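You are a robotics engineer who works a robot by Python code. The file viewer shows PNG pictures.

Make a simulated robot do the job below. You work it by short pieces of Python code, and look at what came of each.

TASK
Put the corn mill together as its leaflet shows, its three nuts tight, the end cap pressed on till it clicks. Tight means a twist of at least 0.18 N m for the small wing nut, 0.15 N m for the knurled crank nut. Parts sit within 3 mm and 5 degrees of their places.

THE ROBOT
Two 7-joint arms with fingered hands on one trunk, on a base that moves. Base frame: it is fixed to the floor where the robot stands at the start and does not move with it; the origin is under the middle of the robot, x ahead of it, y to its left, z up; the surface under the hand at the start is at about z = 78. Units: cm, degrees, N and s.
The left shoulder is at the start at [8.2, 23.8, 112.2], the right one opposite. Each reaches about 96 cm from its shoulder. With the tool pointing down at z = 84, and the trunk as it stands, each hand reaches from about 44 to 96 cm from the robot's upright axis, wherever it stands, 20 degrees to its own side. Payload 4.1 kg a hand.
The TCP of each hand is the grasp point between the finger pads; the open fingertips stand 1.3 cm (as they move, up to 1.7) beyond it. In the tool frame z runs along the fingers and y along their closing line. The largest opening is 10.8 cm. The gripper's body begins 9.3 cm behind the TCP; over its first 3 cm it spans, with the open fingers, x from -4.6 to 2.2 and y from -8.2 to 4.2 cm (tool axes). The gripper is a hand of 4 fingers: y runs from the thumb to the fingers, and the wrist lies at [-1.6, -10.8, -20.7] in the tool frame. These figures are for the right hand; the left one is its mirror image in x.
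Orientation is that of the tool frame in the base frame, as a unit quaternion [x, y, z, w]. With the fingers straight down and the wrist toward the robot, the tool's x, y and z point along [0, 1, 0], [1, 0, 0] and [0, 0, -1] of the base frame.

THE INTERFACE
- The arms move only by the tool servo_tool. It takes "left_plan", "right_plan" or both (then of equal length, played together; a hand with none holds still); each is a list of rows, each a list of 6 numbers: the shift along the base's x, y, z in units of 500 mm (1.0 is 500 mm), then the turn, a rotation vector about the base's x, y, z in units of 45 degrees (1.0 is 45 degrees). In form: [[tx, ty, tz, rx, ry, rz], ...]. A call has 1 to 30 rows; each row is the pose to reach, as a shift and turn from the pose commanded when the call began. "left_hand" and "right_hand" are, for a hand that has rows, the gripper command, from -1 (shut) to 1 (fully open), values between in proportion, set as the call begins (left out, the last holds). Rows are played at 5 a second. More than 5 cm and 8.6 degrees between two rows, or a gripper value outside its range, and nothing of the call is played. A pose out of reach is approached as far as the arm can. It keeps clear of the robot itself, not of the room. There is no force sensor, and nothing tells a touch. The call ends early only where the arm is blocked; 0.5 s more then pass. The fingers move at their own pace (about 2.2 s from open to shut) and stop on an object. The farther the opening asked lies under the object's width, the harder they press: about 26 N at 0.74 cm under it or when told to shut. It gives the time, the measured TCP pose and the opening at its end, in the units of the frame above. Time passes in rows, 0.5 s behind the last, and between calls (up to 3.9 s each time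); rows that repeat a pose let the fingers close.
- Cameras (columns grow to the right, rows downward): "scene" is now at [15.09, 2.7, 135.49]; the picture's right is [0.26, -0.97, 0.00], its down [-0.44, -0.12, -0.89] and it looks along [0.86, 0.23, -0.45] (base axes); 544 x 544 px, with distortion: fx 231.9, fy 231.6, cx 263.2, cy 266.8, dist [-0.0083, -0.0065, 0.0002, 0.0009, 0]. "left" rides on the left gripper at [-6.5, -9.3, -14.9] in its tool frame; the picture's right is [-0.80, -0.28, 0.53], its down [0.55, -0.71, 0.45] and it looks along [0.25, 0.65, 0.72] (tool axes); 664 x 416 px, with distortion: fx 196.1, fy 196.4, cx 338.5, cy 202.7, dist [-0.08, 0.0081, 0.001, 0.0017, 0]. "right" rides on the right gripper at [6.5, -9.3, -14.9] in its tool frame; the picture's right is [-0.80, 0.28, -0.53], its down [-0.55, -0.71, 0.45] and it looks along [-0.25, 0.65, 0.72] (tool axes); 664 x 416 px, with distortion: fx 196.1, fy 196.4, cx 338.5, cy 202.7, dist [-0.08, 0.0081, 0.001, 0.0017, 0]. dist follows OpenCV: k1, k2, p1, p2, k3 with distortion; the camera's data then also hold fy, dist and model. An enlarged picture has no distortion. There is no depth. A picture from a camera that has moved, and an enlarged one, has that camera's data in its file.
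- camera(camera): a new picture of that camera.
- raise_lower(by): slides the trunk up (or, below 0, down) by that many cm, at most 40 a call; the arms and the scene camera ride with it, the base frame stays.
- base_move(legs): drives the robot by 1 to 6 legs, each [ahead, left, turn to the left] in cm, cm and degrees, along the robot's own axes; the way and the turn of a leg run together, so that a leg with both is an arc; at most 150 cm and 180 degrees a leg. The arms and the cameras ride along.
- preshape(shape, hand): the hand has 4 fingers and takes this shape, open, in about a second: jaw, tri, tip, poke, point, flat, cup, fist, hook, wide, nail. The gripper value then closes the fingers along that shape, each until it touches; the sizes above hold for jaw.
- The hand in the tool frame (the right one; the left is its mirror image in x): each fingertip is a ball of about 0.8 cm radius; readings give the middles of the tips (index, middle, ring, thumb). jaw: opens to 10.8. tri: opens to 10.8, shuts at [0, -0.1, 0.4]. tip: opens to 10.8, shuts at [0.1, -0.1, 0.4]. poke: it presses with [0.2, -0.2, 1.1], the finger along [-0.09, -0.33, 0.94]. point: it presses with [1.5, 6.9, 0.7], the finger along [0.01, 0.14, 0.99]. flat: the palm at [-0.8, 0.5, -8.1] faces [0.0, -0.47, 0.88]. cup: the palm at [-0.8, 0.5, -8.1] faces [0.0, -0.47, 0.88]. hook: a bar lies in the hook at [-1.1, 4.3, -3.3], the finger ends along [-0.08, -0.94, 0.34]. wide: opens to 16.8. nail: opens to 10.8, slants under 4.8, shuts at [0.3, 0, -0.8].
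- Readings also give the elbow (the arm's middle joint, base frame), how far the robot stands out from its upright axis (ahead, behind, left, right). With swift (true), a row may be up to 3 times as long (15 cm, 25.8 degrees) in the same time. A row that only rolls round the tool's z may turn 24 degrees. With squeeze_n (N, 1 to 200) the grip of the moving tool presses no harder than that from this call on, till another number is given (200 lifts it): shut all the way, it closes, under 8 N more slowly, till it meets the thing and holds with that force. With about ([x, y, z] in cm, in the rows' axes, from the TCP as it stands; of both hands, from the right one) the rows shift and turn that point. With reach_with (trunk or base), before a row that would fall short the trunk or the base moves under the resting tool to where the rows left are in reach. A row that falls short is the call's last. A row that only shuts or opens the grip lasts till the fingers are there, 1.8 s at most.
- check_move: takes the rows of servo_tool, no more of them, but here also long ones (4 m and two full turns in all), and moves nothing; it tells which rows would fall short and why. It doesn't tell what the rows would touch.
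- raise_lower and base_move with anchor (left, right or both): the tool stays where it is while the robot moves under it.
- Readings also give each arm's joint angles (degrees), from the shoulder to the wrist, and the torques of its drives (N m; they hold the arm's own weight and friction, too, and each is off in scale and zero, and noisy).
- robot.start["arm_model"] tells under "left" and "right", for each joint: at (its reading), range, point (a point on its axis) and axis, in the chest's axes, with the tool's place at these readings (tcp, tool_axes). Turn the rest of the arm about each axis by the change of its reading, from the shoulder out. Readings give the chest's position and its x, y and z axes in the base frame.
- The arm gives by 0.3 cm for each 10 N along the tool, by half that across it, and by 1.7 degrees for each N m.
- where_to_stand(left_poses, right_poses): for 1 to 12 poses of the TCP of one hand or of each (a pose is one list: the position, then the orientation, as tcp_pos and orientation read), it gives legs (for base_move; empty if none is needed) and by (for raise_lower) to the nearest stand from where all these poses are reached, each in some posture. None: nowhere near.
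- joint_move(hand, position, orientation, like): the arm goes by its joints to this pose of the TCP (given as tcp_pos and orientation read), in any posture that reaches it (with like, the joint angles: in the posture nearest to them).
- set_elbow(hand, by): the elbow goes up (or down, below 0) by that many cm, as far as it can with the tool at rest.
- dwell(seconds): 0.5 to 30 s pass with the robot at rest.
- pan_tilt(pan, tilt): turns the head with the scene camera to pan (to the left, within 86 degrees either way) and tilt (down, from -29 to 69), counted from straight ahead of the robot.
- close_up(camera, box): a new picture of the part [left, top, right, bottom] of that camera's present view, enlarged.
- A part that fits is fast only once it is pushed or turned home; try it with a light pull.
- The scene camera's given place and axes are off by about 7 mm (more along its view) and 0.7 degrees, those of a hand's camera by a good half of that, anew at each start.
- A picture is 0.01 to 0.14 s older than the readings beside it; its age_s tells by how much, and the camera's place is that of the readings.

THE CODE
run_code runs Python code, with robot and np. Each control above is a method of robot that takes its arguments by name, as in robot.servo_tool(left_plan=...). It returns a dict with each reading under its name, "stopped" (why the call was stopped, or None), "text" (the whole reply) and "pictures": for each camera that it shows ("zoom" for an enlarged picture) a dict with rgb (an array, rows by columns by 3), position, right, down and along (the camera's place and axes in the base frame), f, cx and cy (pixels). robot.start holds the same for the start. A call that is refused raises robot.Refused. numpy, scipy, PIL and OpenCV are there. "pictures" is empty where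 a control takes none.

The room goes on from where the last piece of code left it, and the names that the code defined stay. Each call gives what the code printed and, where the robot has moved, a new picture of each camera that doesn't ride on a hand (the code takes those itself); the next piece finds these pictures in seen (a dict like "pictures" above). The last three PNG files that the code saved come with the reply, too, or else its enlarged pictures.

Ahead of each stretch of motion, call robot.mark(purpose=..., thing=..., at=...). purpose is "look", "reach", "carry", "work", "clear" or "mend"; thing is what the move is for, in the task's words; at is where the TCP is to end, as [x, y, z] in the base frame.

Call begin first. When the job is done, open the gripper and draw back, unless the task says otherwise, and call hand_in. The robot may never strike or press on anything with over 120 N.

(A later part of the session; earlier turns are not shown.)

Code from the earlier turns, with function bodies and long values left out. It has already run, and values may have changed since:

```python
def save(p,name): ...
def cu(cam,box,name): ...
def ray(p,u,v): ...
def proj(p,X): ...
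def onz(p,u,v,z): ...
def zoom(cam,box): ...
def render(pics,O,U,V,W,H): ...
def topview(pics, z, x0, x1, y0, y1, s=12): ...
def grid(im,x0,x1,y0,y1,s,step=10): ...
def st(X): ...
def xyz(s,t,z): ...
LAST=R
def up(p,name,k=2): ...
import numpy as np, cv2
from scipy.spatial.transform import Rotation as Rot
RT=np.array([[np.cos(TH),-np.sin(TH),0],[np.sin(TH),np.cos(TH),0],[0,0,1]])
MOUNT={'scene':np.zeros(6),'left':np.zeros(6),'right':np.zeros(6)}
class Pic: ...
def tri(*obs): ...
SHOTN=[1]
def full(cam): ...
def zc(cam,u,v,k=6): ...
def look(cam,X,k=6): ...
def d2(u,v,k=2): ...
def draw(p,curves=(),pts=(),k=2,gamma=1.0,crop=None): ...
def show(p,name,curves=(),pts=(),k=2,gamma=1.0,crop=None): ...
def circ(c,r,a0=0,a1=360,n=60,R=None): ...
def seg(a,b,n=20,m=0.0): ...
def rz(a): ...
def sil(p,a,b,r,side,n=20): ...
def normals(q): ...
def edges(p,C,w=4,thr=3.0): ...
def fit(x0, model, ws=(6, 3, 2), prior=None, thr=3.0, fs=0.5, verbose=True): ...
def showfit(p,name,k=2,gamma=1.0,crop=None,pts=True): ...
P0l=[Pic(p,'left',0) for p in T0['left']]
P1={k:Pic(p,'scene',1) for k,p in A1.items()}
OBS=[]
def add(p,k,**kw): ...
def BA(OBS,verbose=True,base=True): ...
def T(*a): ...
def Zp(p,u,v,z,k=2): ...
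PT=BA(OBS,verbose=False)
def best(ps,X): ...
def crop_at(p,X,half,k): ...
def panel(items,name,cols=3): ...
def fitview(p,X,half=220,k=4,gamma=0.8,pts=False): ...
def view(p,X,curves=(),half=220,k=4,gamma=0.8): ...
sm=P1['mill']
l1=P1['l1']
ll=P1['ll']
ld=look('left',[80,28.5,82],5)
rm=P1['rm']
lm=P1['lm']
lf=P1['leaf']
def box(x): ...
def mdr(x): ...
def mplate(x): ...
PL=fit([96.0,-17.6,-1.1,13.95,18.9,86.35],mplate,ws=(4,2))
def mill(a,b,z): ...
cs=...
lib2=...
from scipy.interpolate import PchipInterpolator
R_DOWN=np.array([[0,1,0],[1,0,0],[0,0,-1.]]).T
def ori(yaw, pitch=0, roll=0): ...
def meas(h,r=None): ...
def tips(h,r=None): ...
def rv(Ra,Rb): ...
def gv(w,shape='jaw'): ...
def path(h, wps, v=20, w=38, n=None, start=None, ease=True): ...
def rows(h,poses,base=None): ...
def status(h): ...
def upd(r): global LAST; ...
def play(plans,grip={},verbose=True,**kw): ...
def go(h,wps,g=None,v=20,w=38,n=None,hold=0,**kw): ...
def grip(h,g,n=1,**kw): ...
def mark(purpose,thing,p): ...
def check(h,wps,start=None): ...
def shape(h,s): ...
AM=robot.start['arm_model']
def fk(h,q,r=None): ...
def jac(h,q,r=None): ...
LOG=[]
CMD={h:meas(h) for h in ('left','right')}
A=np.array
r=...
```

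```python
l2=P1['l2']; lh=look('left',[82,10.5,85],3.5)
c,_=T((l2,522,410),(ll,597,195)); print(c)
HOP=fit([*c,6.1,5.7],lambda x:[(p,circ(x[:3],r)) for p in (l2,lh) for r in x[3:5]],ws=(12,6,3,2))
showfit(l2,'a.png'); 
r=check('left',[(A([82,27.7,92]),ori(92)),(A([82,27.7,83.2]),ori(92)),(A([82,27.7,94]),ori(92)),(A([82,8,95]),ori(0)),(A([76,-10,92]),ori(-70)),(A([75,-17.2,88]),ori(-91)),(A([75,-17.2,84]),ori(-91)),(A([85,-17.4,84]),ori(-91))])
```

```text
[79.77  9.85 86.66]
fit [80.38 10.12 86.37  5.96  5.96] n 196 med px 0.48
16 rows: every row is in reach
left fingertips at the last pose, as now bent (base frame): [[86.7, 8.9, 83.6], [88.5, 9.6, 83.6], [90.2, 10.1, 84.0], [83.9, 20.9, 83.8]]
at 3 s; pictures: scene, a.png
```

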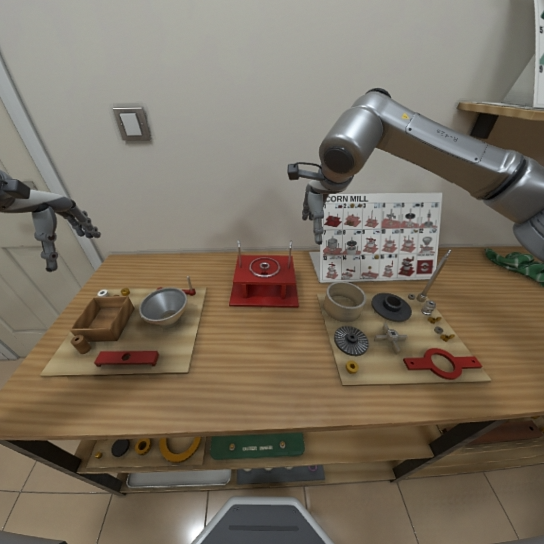

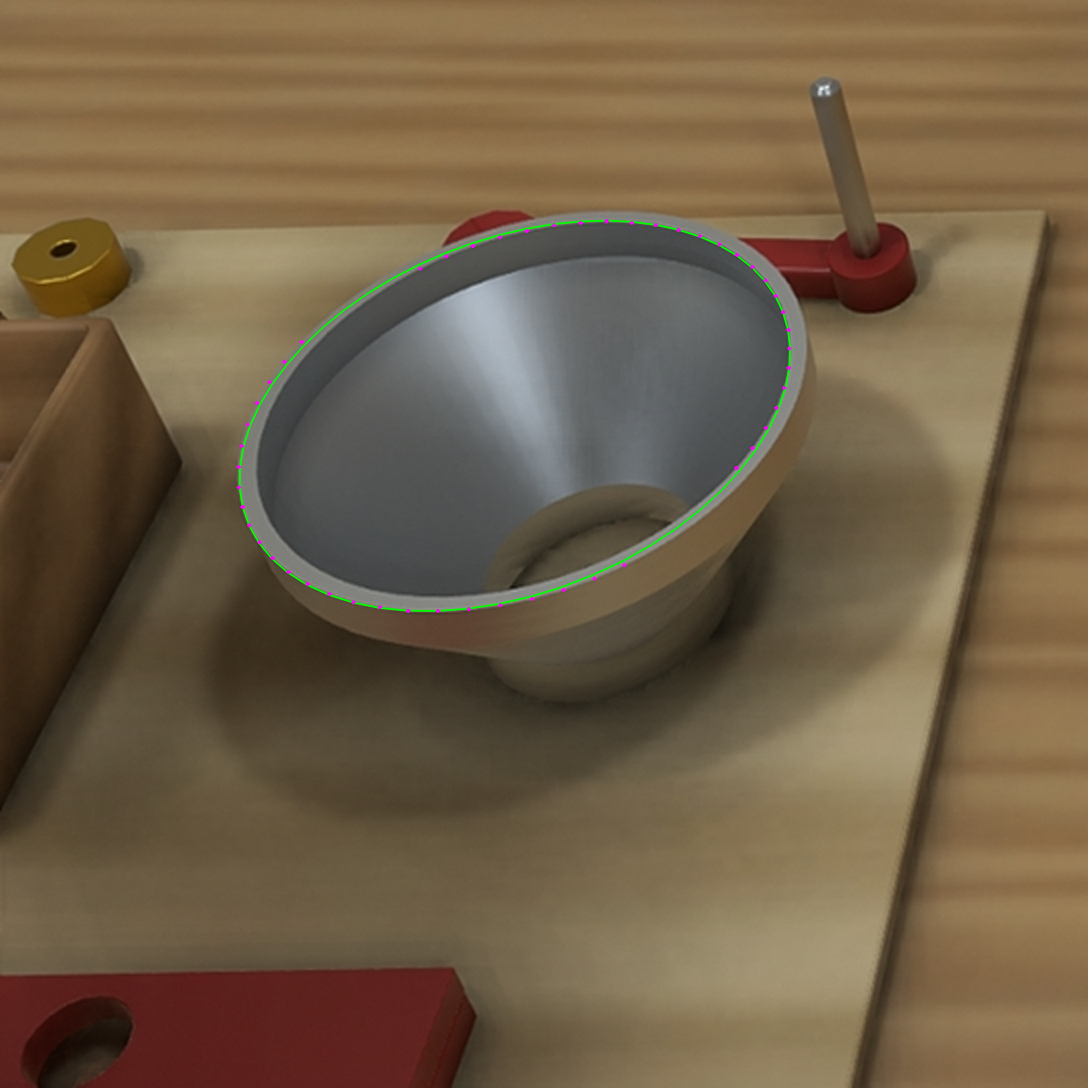

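```python
mark('reach','drawer',[82.3,27.8,83.2])
shape('left','wide')
go('left',[(A([82.3,27.8,89.5]),ori(92.2))],g=gv(12.8,'wide'))
print(LAST['left_fingertips'])
L2=full('left'); show(L2,'a.png')
s2=look('scene',[82,27.7,88],4); show(s2,'b.png')
```

```text
left wide 16.48 [[-0.97, 9.08, -1.76], [0.97, 8.83, -1.71], [2.81, 8.79, -1.87], [0.89, -8.86, -1.49]]
left t8.3 tcp [82.19 27.7  89.67] err [-0.11 -0.1   0.17] rot err [ 0.13  0.09 -0.15] w 12.7 q [61.5, 73.1, -64.1, 113.4, 64.4, -114.0, 141.8] stopped None
[[-0.91, 7.16, -0.16], [0.97, 7.2, -0.14], [2.78, 7.34, -0.65], [0.73, -7.12, -0.38]]
at 8 s; pictures: scene, a.png, b.png
```

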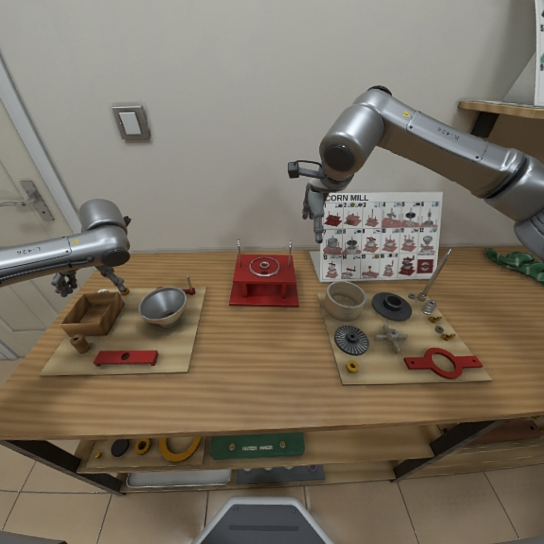

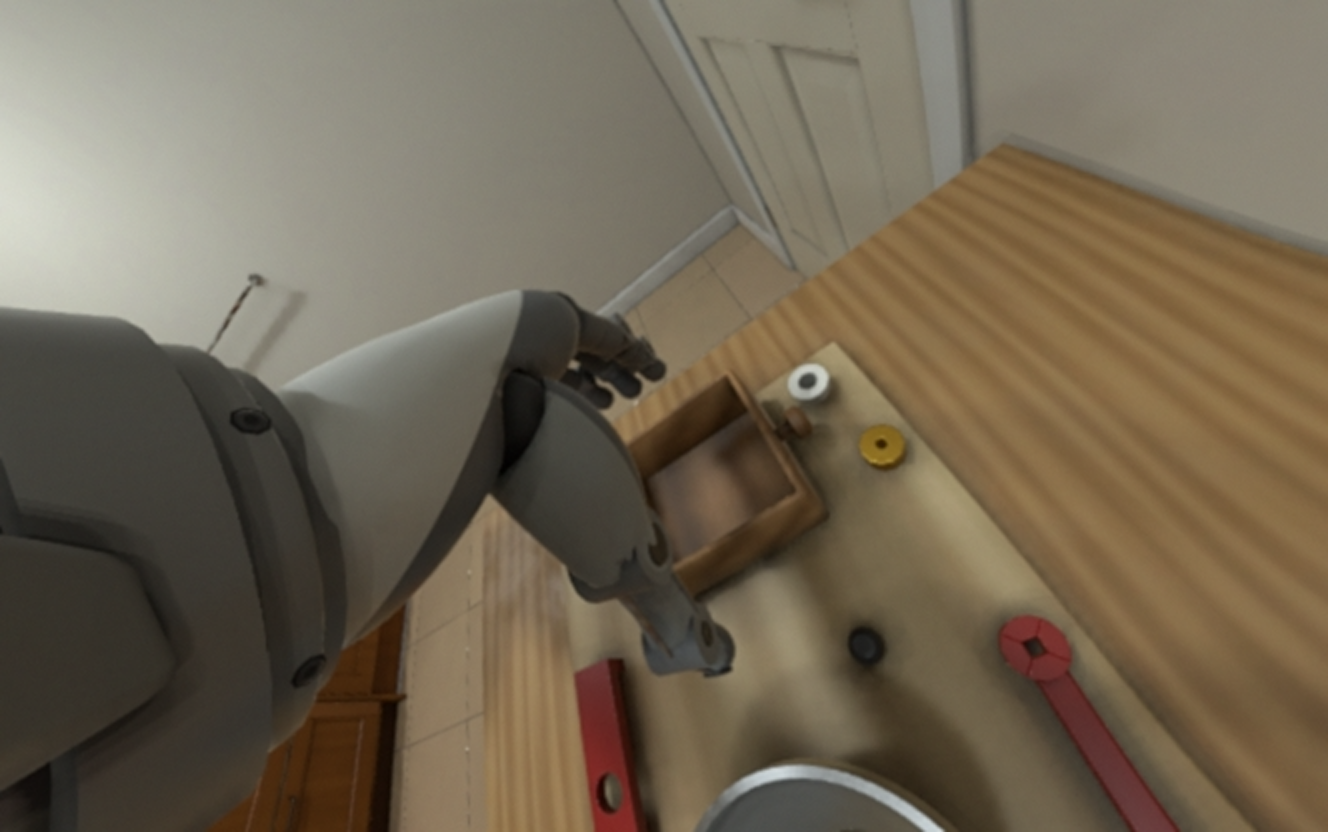

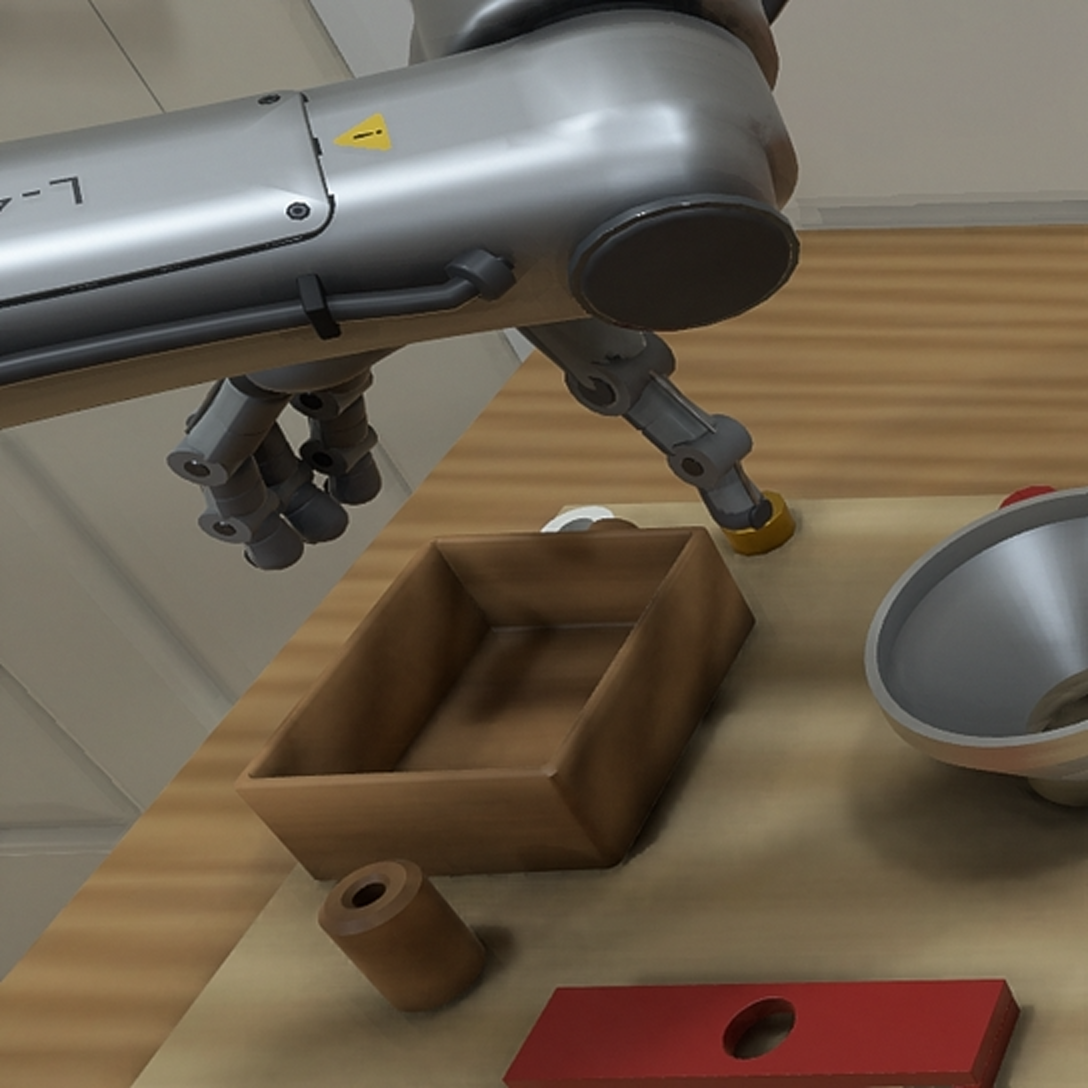

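```python
La=look('left',[90.5,30.5,80],6); Lb=look('left',[88.5,18,80],4); Lc=look('left',[68,20,80],5); Ld=look('left',[81,28,83],4)
show(La,'a.png',gamma=0.8); show(Lb,'b.png',gamma=0.7); show(Lc,'c.png',gamma=0.8,k=1)
for n in ('white','knurl','csq','brBL','brFL'): print(n,[(p.proj(PT[n])+.5)*2 for p in (La,Lb,Lc)])
```

```text
white [array([394.77, 155.53]), array([ 121.37, -509.19]), array([ 1500.79, -1062.11])]
knurl [array([829.56, 520.08]), array([ 359.4 , -309.61]), array([1807.85, -804.65])]
csq [array([1885.11, 1806.86]), array([937.3 , 394.88]), array([2553.31,  104.1 ])]
brBL [array([-776.46, 1787.97]), array([-519.86,  384.54]), array([673.64,  90.76])]
brFL [array([-971.15, 1883.83]), array([-626.45,  437.02]), array([536.14, 158.46])]
at 8 s; pictures: a.png, b.png, c.png
```

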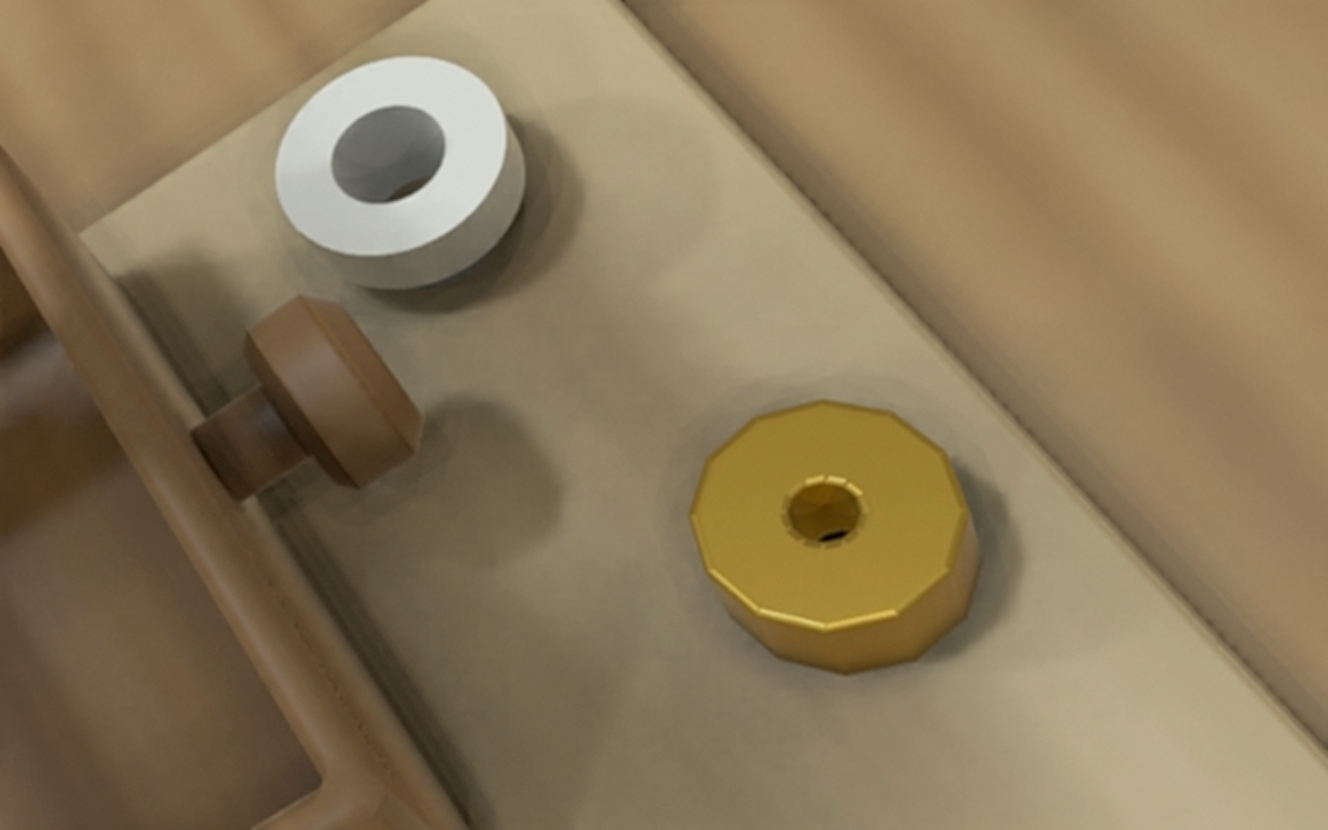

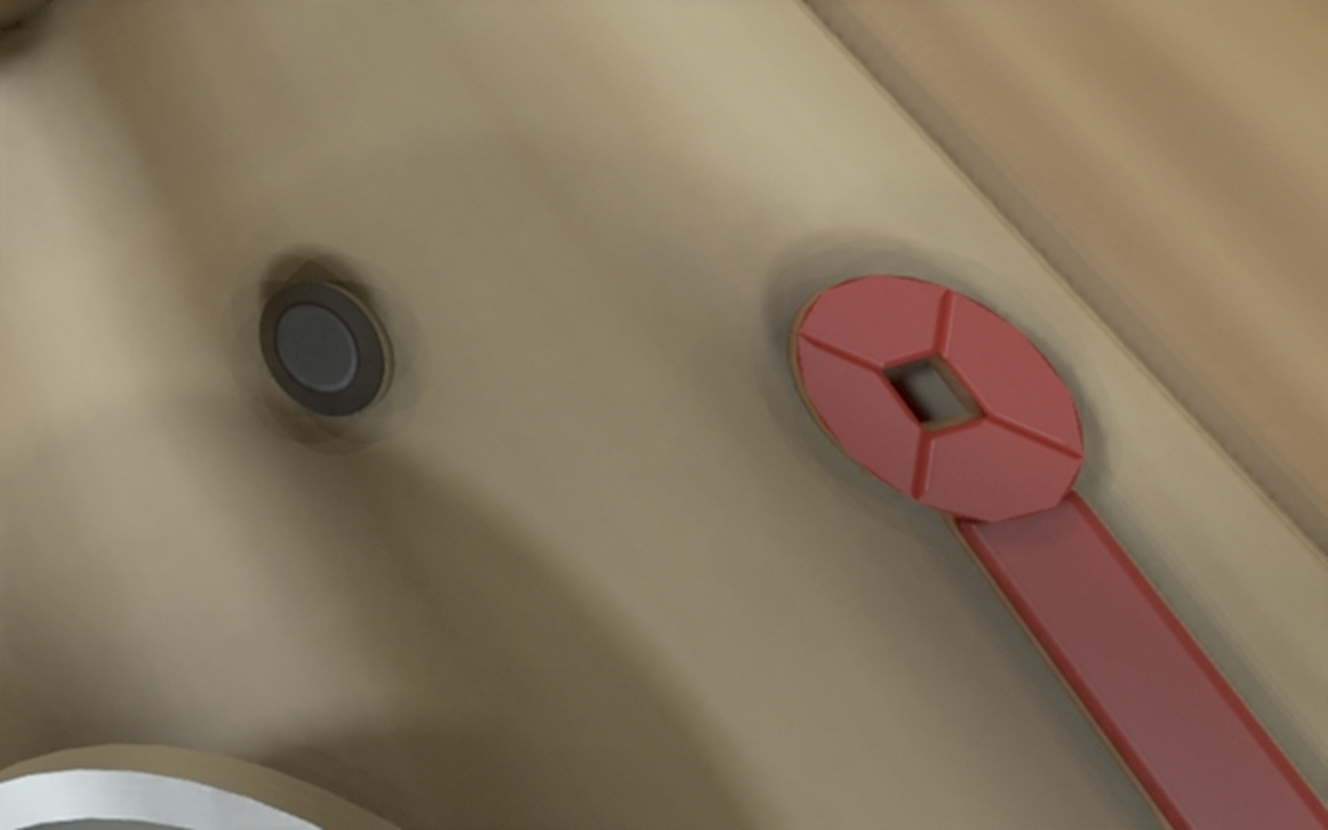

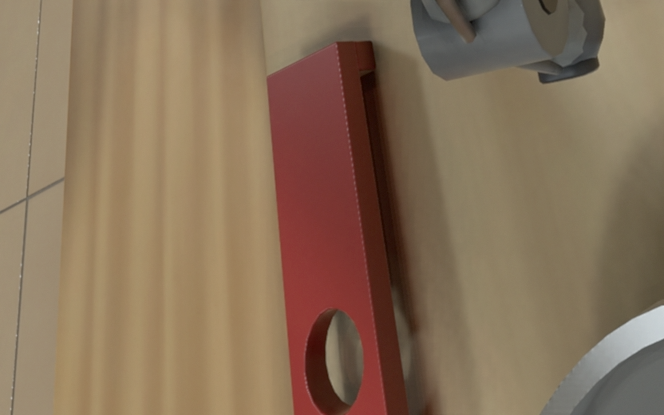

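```python
add(La,2,white=(388,154),knurl=(825,511)); add(Lb,2,csq=(932,391),cap=(316,347)); add(Lc,1,brBL=(337,42),brFL=(267,76)); add(ld,2,cap=(937,8),white=(320,149)); add(P0l[3],1,cap=(158,378))
PT=BA(OBS,verbose=False); print(MOUNT,[(k,PT[k]) for k in ('white','knurl','csq','cap','boss')])
go('left',[(A([82.35,27.85,82.8]),ori(92.2))],v=12)
grip('left',-1,squeeze_n=20)
print(LAST['left_fingertips'])
Ld=look('left',[81,28,83],3); show(Ld,'a.png')
```

```text
{'scene': array([ 0.29,  0.25,  0.05, -0.24, -0.53, -0.3 ]), 'left': array([-0.06,  0.1 , -0.06,  0.09, -0.11,  0.04]), 'right': array([ 0.04,  0.01,  0.09, -0.35, -0.19,  0.01])} [('white', array([89.77, 34.76, 80.66])), ('knurl', array([91.36, 28.36, 80.3 ])), ('csq', array([91.78, 16.73, 80.3 ])), ('cap', array([85.  , 19.28, 79.99])), ('boss', array([ 95.92, -17.57,  87.52]))]
left t9.6 tcp [82.39 27.56 82.86] err [ 0.04 -0.29  0.06] rot err [ 0.15  0.21 -0.15] w 12.7 q [62.4, 71.5, -75.5, 111.2, 61.8, -105.0, 145.9] stopped None
left t14.9 tcp [82.39 27.6  82.9 ] err [ 0.04 -0.25  0.1 ] rot err [ 0.13  0.09 -0.15] w 0.0 q [62.4, 71.6, -75.5, 111.2, 61.8, -105.0, 145.9] stopped None
[[-0.96, -0.01, 0.39], [1.15, 0.08, 0.31], [2.68, 0.15, 0.06], [-0.02, -1.48, 0.3]]
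at 15 s; pictures: scene, a.png
```

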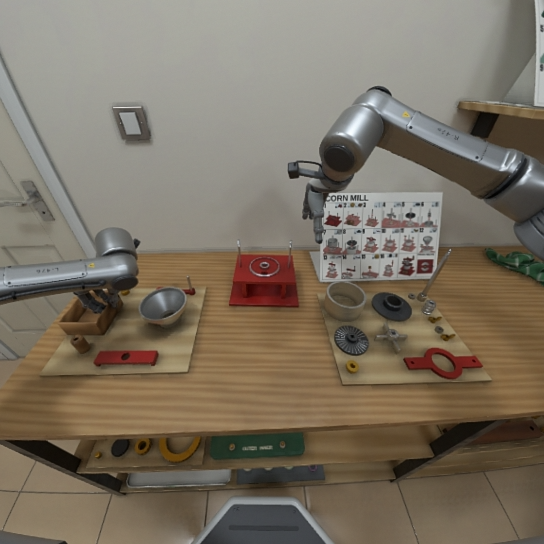

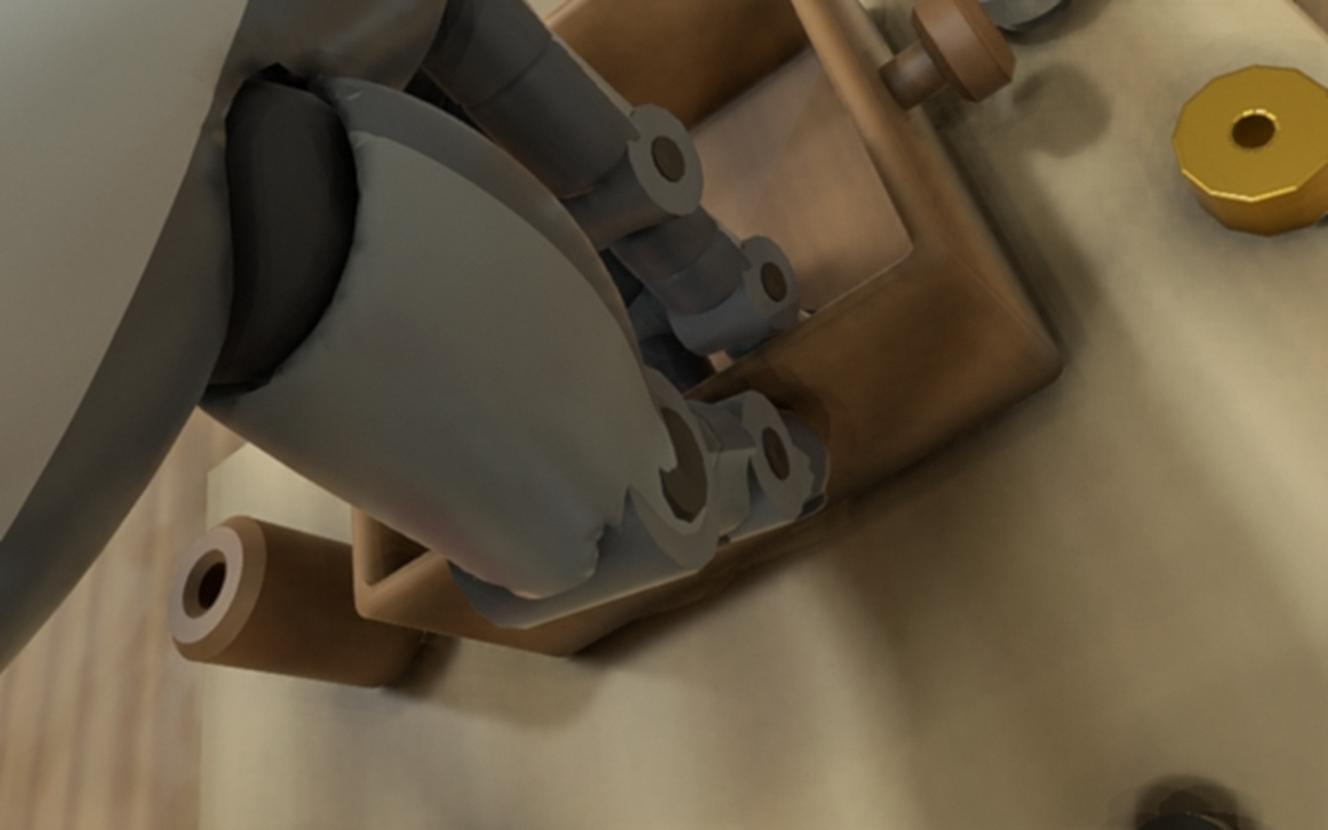

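```python
f=box([79,27.68,2.2,11.9,10.45,84.1,78.6])
def boxcurves(f,zt=84.1,zb=78.6):
    cs=[]
    for z in (zt,zb): cs.append(A([f(1,1,z),f(1,-1,z),f(-1,-1,z),f(-1,1,z),f(1,1,z)]))
    for a in (1,-1):
        for b in (1,-1): cs.append(A([f(a,b,zt),f(a,b,zb)]))
    return cs
s2=look('scene',[80,28,83],5); show(s2,'a.png',boxcurves(f),pts=s2.proj(tips('left')),gamma=0.8)
show(Ld,'b.png',boxcurves(f),pts=Ld.proj(tips('left')))
print(LAST['text'])
```

```text
clock: 14.9
left_tcp_pos: [66.44, 55.99, 82.9]
left_orientation: [-0.205, 0.979, 0.001, -0.001]
left_width: 0.0
left_shape: wide
left_fingertips: [[-0.96, -0.01, 0.39], [1.15, 0.08, 0.31], [2.68, 0.15, 0.06], [-0.02, -1.48, 0.3]]
left_joint angles: [62.4, 71.6, -75.5, 111.2, 61.8, -105.0, 145.9]
left_joint torques: [19.72, 10.77, 8.77, -0.61, -1.38, -0.6, 0.13]
left_elbow: [36.52, 54.28, 111.21]
right_tcp_pos: [93.49, 5.47, 105.08]
right_orientation: [0.562, 0.827, -0.002, 0.0]
right_width: 10.75
right_shape: jaw
right_fingertips: [[0.89, 6.04, 0.37], [-1.02, 6.19, 0.38], [-2.77, 6.18, 0.01], [-0.76, -6.06, 0.14]]
right_joint angles: [85.7, 53.1, -55.2, 95.1, -113.6, 88.3, -122.8]
right_joint torques: [20.58, 8.58, 8.6, -1.56, 0.01, -0.08, 0.38]
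right_elbow: [82.27, -32.8, 118.91]
left joints allow a turn about the tool's z of: [110.0, -30.0]
trunk travel left (down, up): [-62.5, 31.5]
robot x, y, heading: [27.87, -8.26, 21.7]
stands out: [74.4, 28.9, 62.6, 50.6]
chest position: [28.13, -7.8, 111.57]
chest axes: [[0.93, 0.3675, -0.0043], [-0.3675, 0.93, -0.0008], [0.0037, 0.0023, 1.0]]
head pan, tilt: [0.1, 38.0]
at 15 s; pictures: a.png, b.png
```

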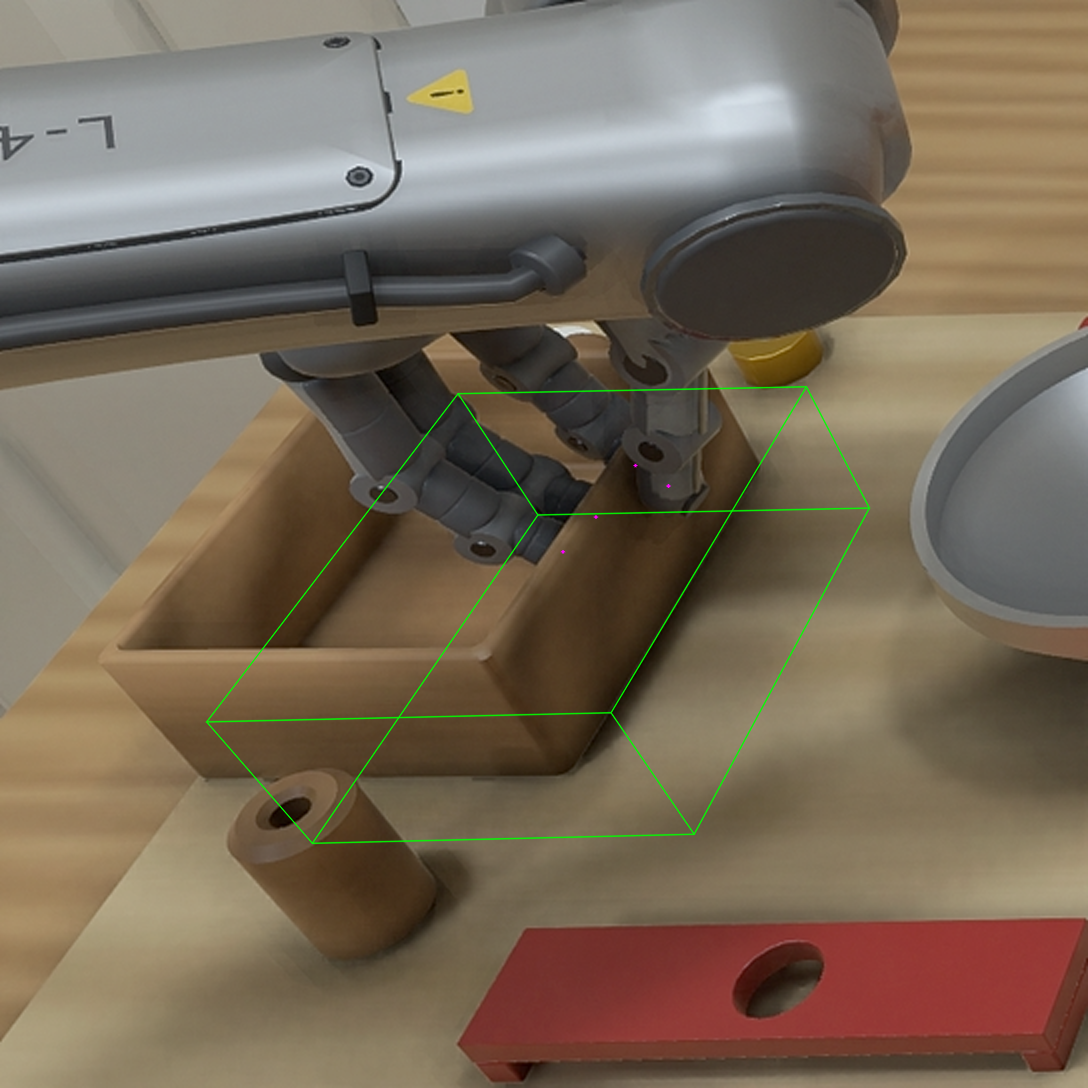

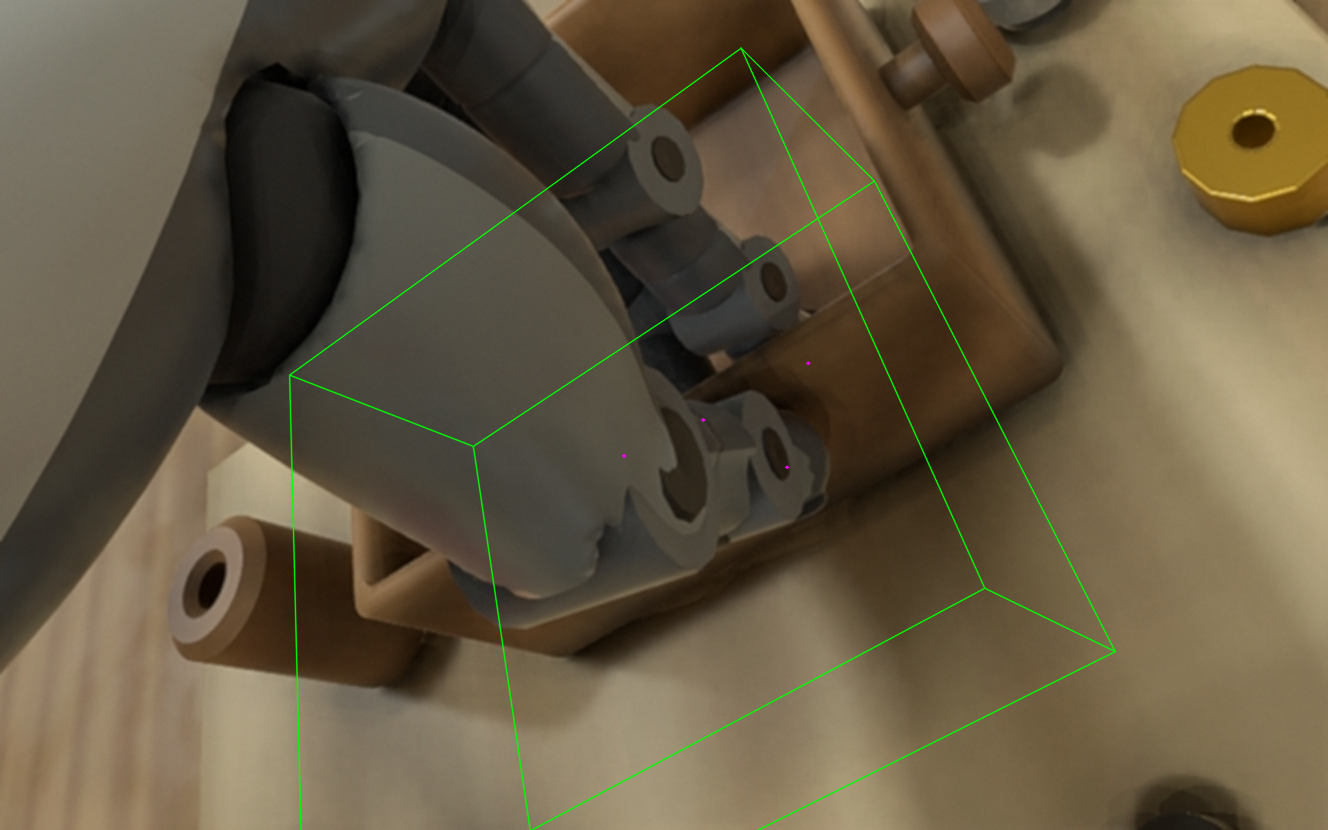

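```python
Le=look('left',[87,33,82],3.2); show(Le,'a.png',[circ(PT['white'],1.4),circ(PT['knurl'],1.35),circ(PT['grip'],1.3)],gamma=0.8)
for uv,z in [((100,658),84.1),((487,655),84.1),((568,773),78.6),((205,778),78.6),((758,460),78.6)]: print(Zp(s2,*uv,z))
print(Zp(Ld,1062,372,78.6),Zp(Ld,362,612,84.1),Zp(Ld,572,655,78.6), T((s2,487,655),(Ld,362,612)), T((s2,568,773),(Ld,572,655)),T((s2,288,813),(Ld,209,583)),PT['grip'])
```

```text
[74.85 36.92 84.1 ]
[75.06 26.56 84.1 ]
[75.18 26.82 78.6 ]
[74.9  37.06 78.6 ]
[87.14 27.23 78.6 ]
[86.44 27.19 78.6 ] [74.7  26.79 84.1 ] [74.82 26.76 78.6 ] (array([74.97, 26.56, 84.27]), [0.11, 0.11]) (array([75.01, 26.64, 78.84]), [0.02, 0.02]) (array([70.37, 29.16, 83.82]), [0.11, 0.11]) [70.49 29.18 83.75]
at 15 s; pictures: a.png
```

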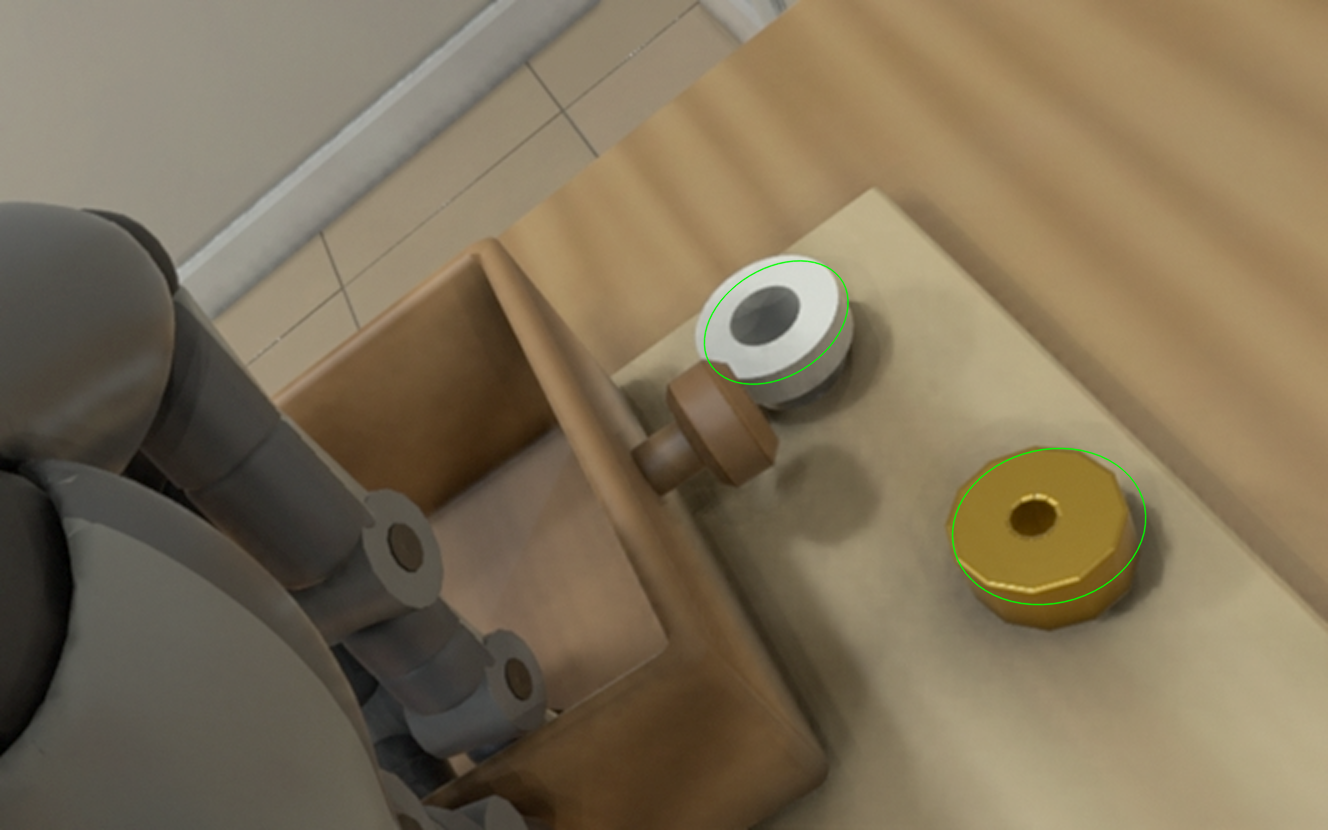

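```python
mark('carry','drawer',[82.0,27.8,87.5])
go('left',[(A([82.0,27.85,87.5]),ori(92.2))],v=6,squeeze_n=200)
print(LAST['left_fingertips'])
f=box([80.5,31.95,1.7,11.8,10.45,84.1,78.6])
s2=look('scene',[80,30,86],4); show(s2,'a.png',boxcurves(f,88.8,83.3),gamma=0.8)
Ld=look('left',[82,30,86],2.2); show(Ld,'b.png',boxcurves(f,88.8,83.3))
```

```text
left t16.4 tcp [81.89 27.65 87.57] err [-0.11 -0.2   0.07] rot err [ 0.02  0.11 -0.15] w 0.0 q [65.2, 74.3, -72.5, 113.9, 65.5, -108.6, 144.5] stopped None
[[-0.82, 0.12, 0.43], [0.98, 0.1, 0.25], [2.7, 0.12, -0.04], [-0.02, -1.38, 0.17]]
at 16 s; pictures: scene, a.png, b.png
```

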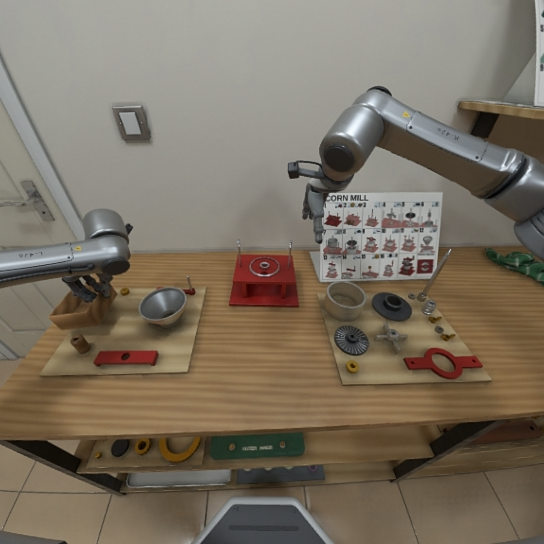

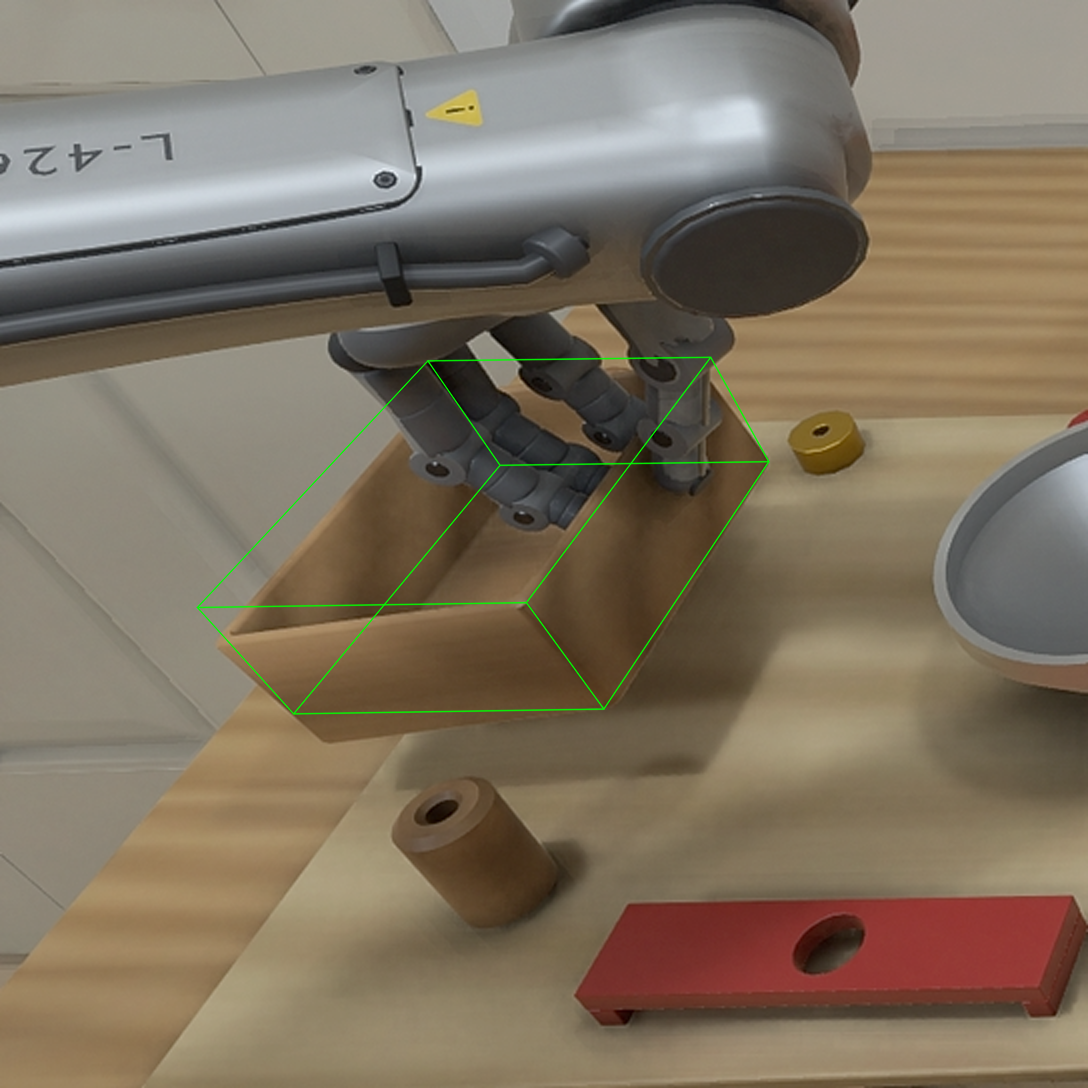

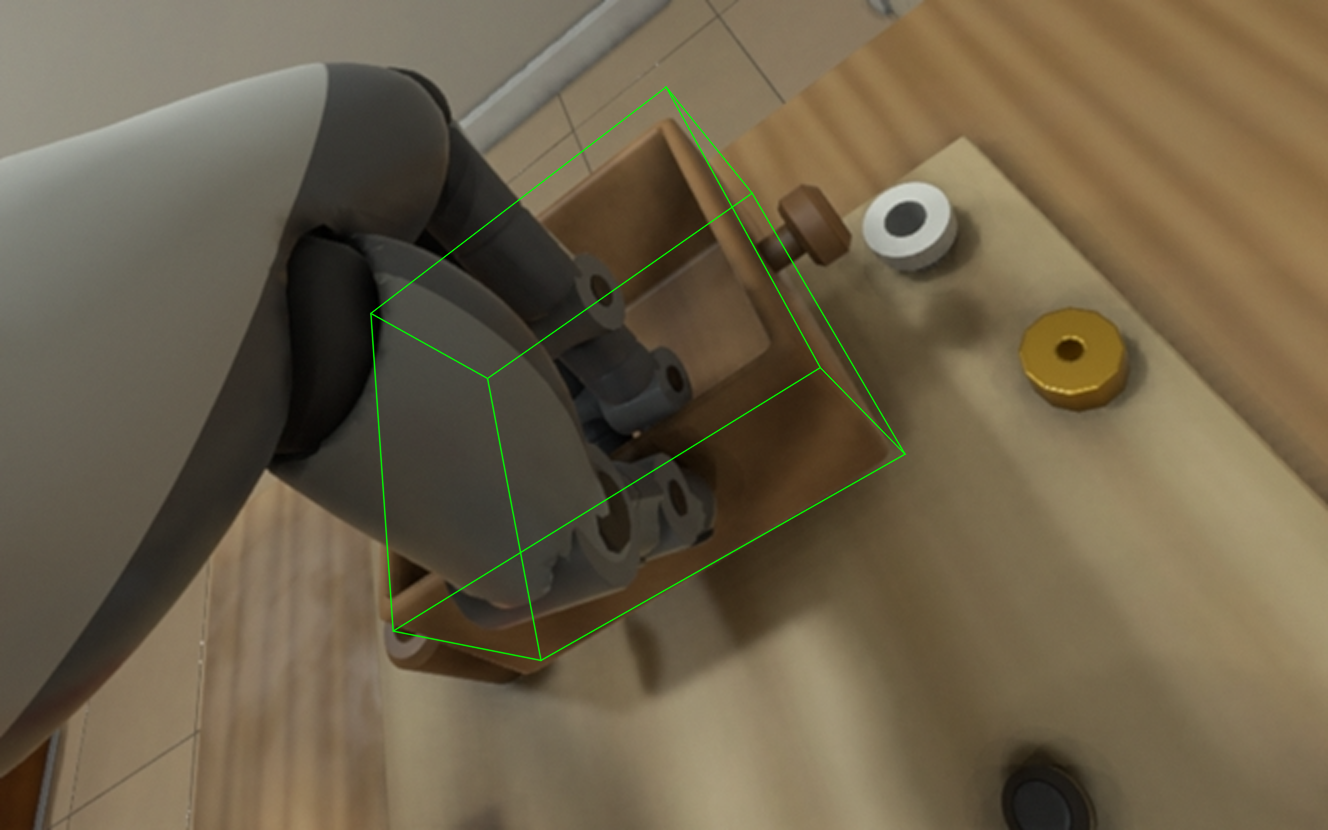

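```python
W=[(A([82,26,95]),ori(85,0)),(A([81.5,10,96]),ori(0,3)),(A([78,-7,94]),ori(-70,6)),(A([78.3,-12.5,90]),ori(-90.5,7)),(A([78.7,-13,85]),ori(-90.5,7))]
r=check('left',W)
if 'every row' in r['text']:
    mark('carry','drawer',W[-1][0])
    go('left',W,v=16,w=36)
    print(LAST['left_fingertips'])
    sd=look('scene',[84,-17.5,82],5); rd=look('right',[84,-17.5,82],2.5); ldd=look('left',[84,-17.5,82],2)
    show(sd,'a.png',gamma=0.8);show(rd,'b.png',gamma=0.8);show(ldd,'c.png',gamma=0.8)
```

```text
9 rows: every row is in reach
left fingertips at the last pose, as now bent (base frame): [[77.2, 16.3, 84.6], [78.9, 16.9, 84.7], [80.5, 17.6, 85.0], [77.4, 18.0, 84.7]]
left t22.9 tcp [ 78.7  -13.32  85.02] err [ 0.   -0.32  0.02] rot err [ 0.03  0.12 -0.22] w 0.0 q [75.6, 56.2, -79.1, 116.1, 102.1, -38.1, -24.8] stopped None
[[-0.82, 0.12, 0.43], [0.94, 0.11, 0.33], [2.7, 0.12, -0.04], [-0.02, -1.38, 0.17]]
at 23 s; pictures: scene, a.png, b.png, c.png
```

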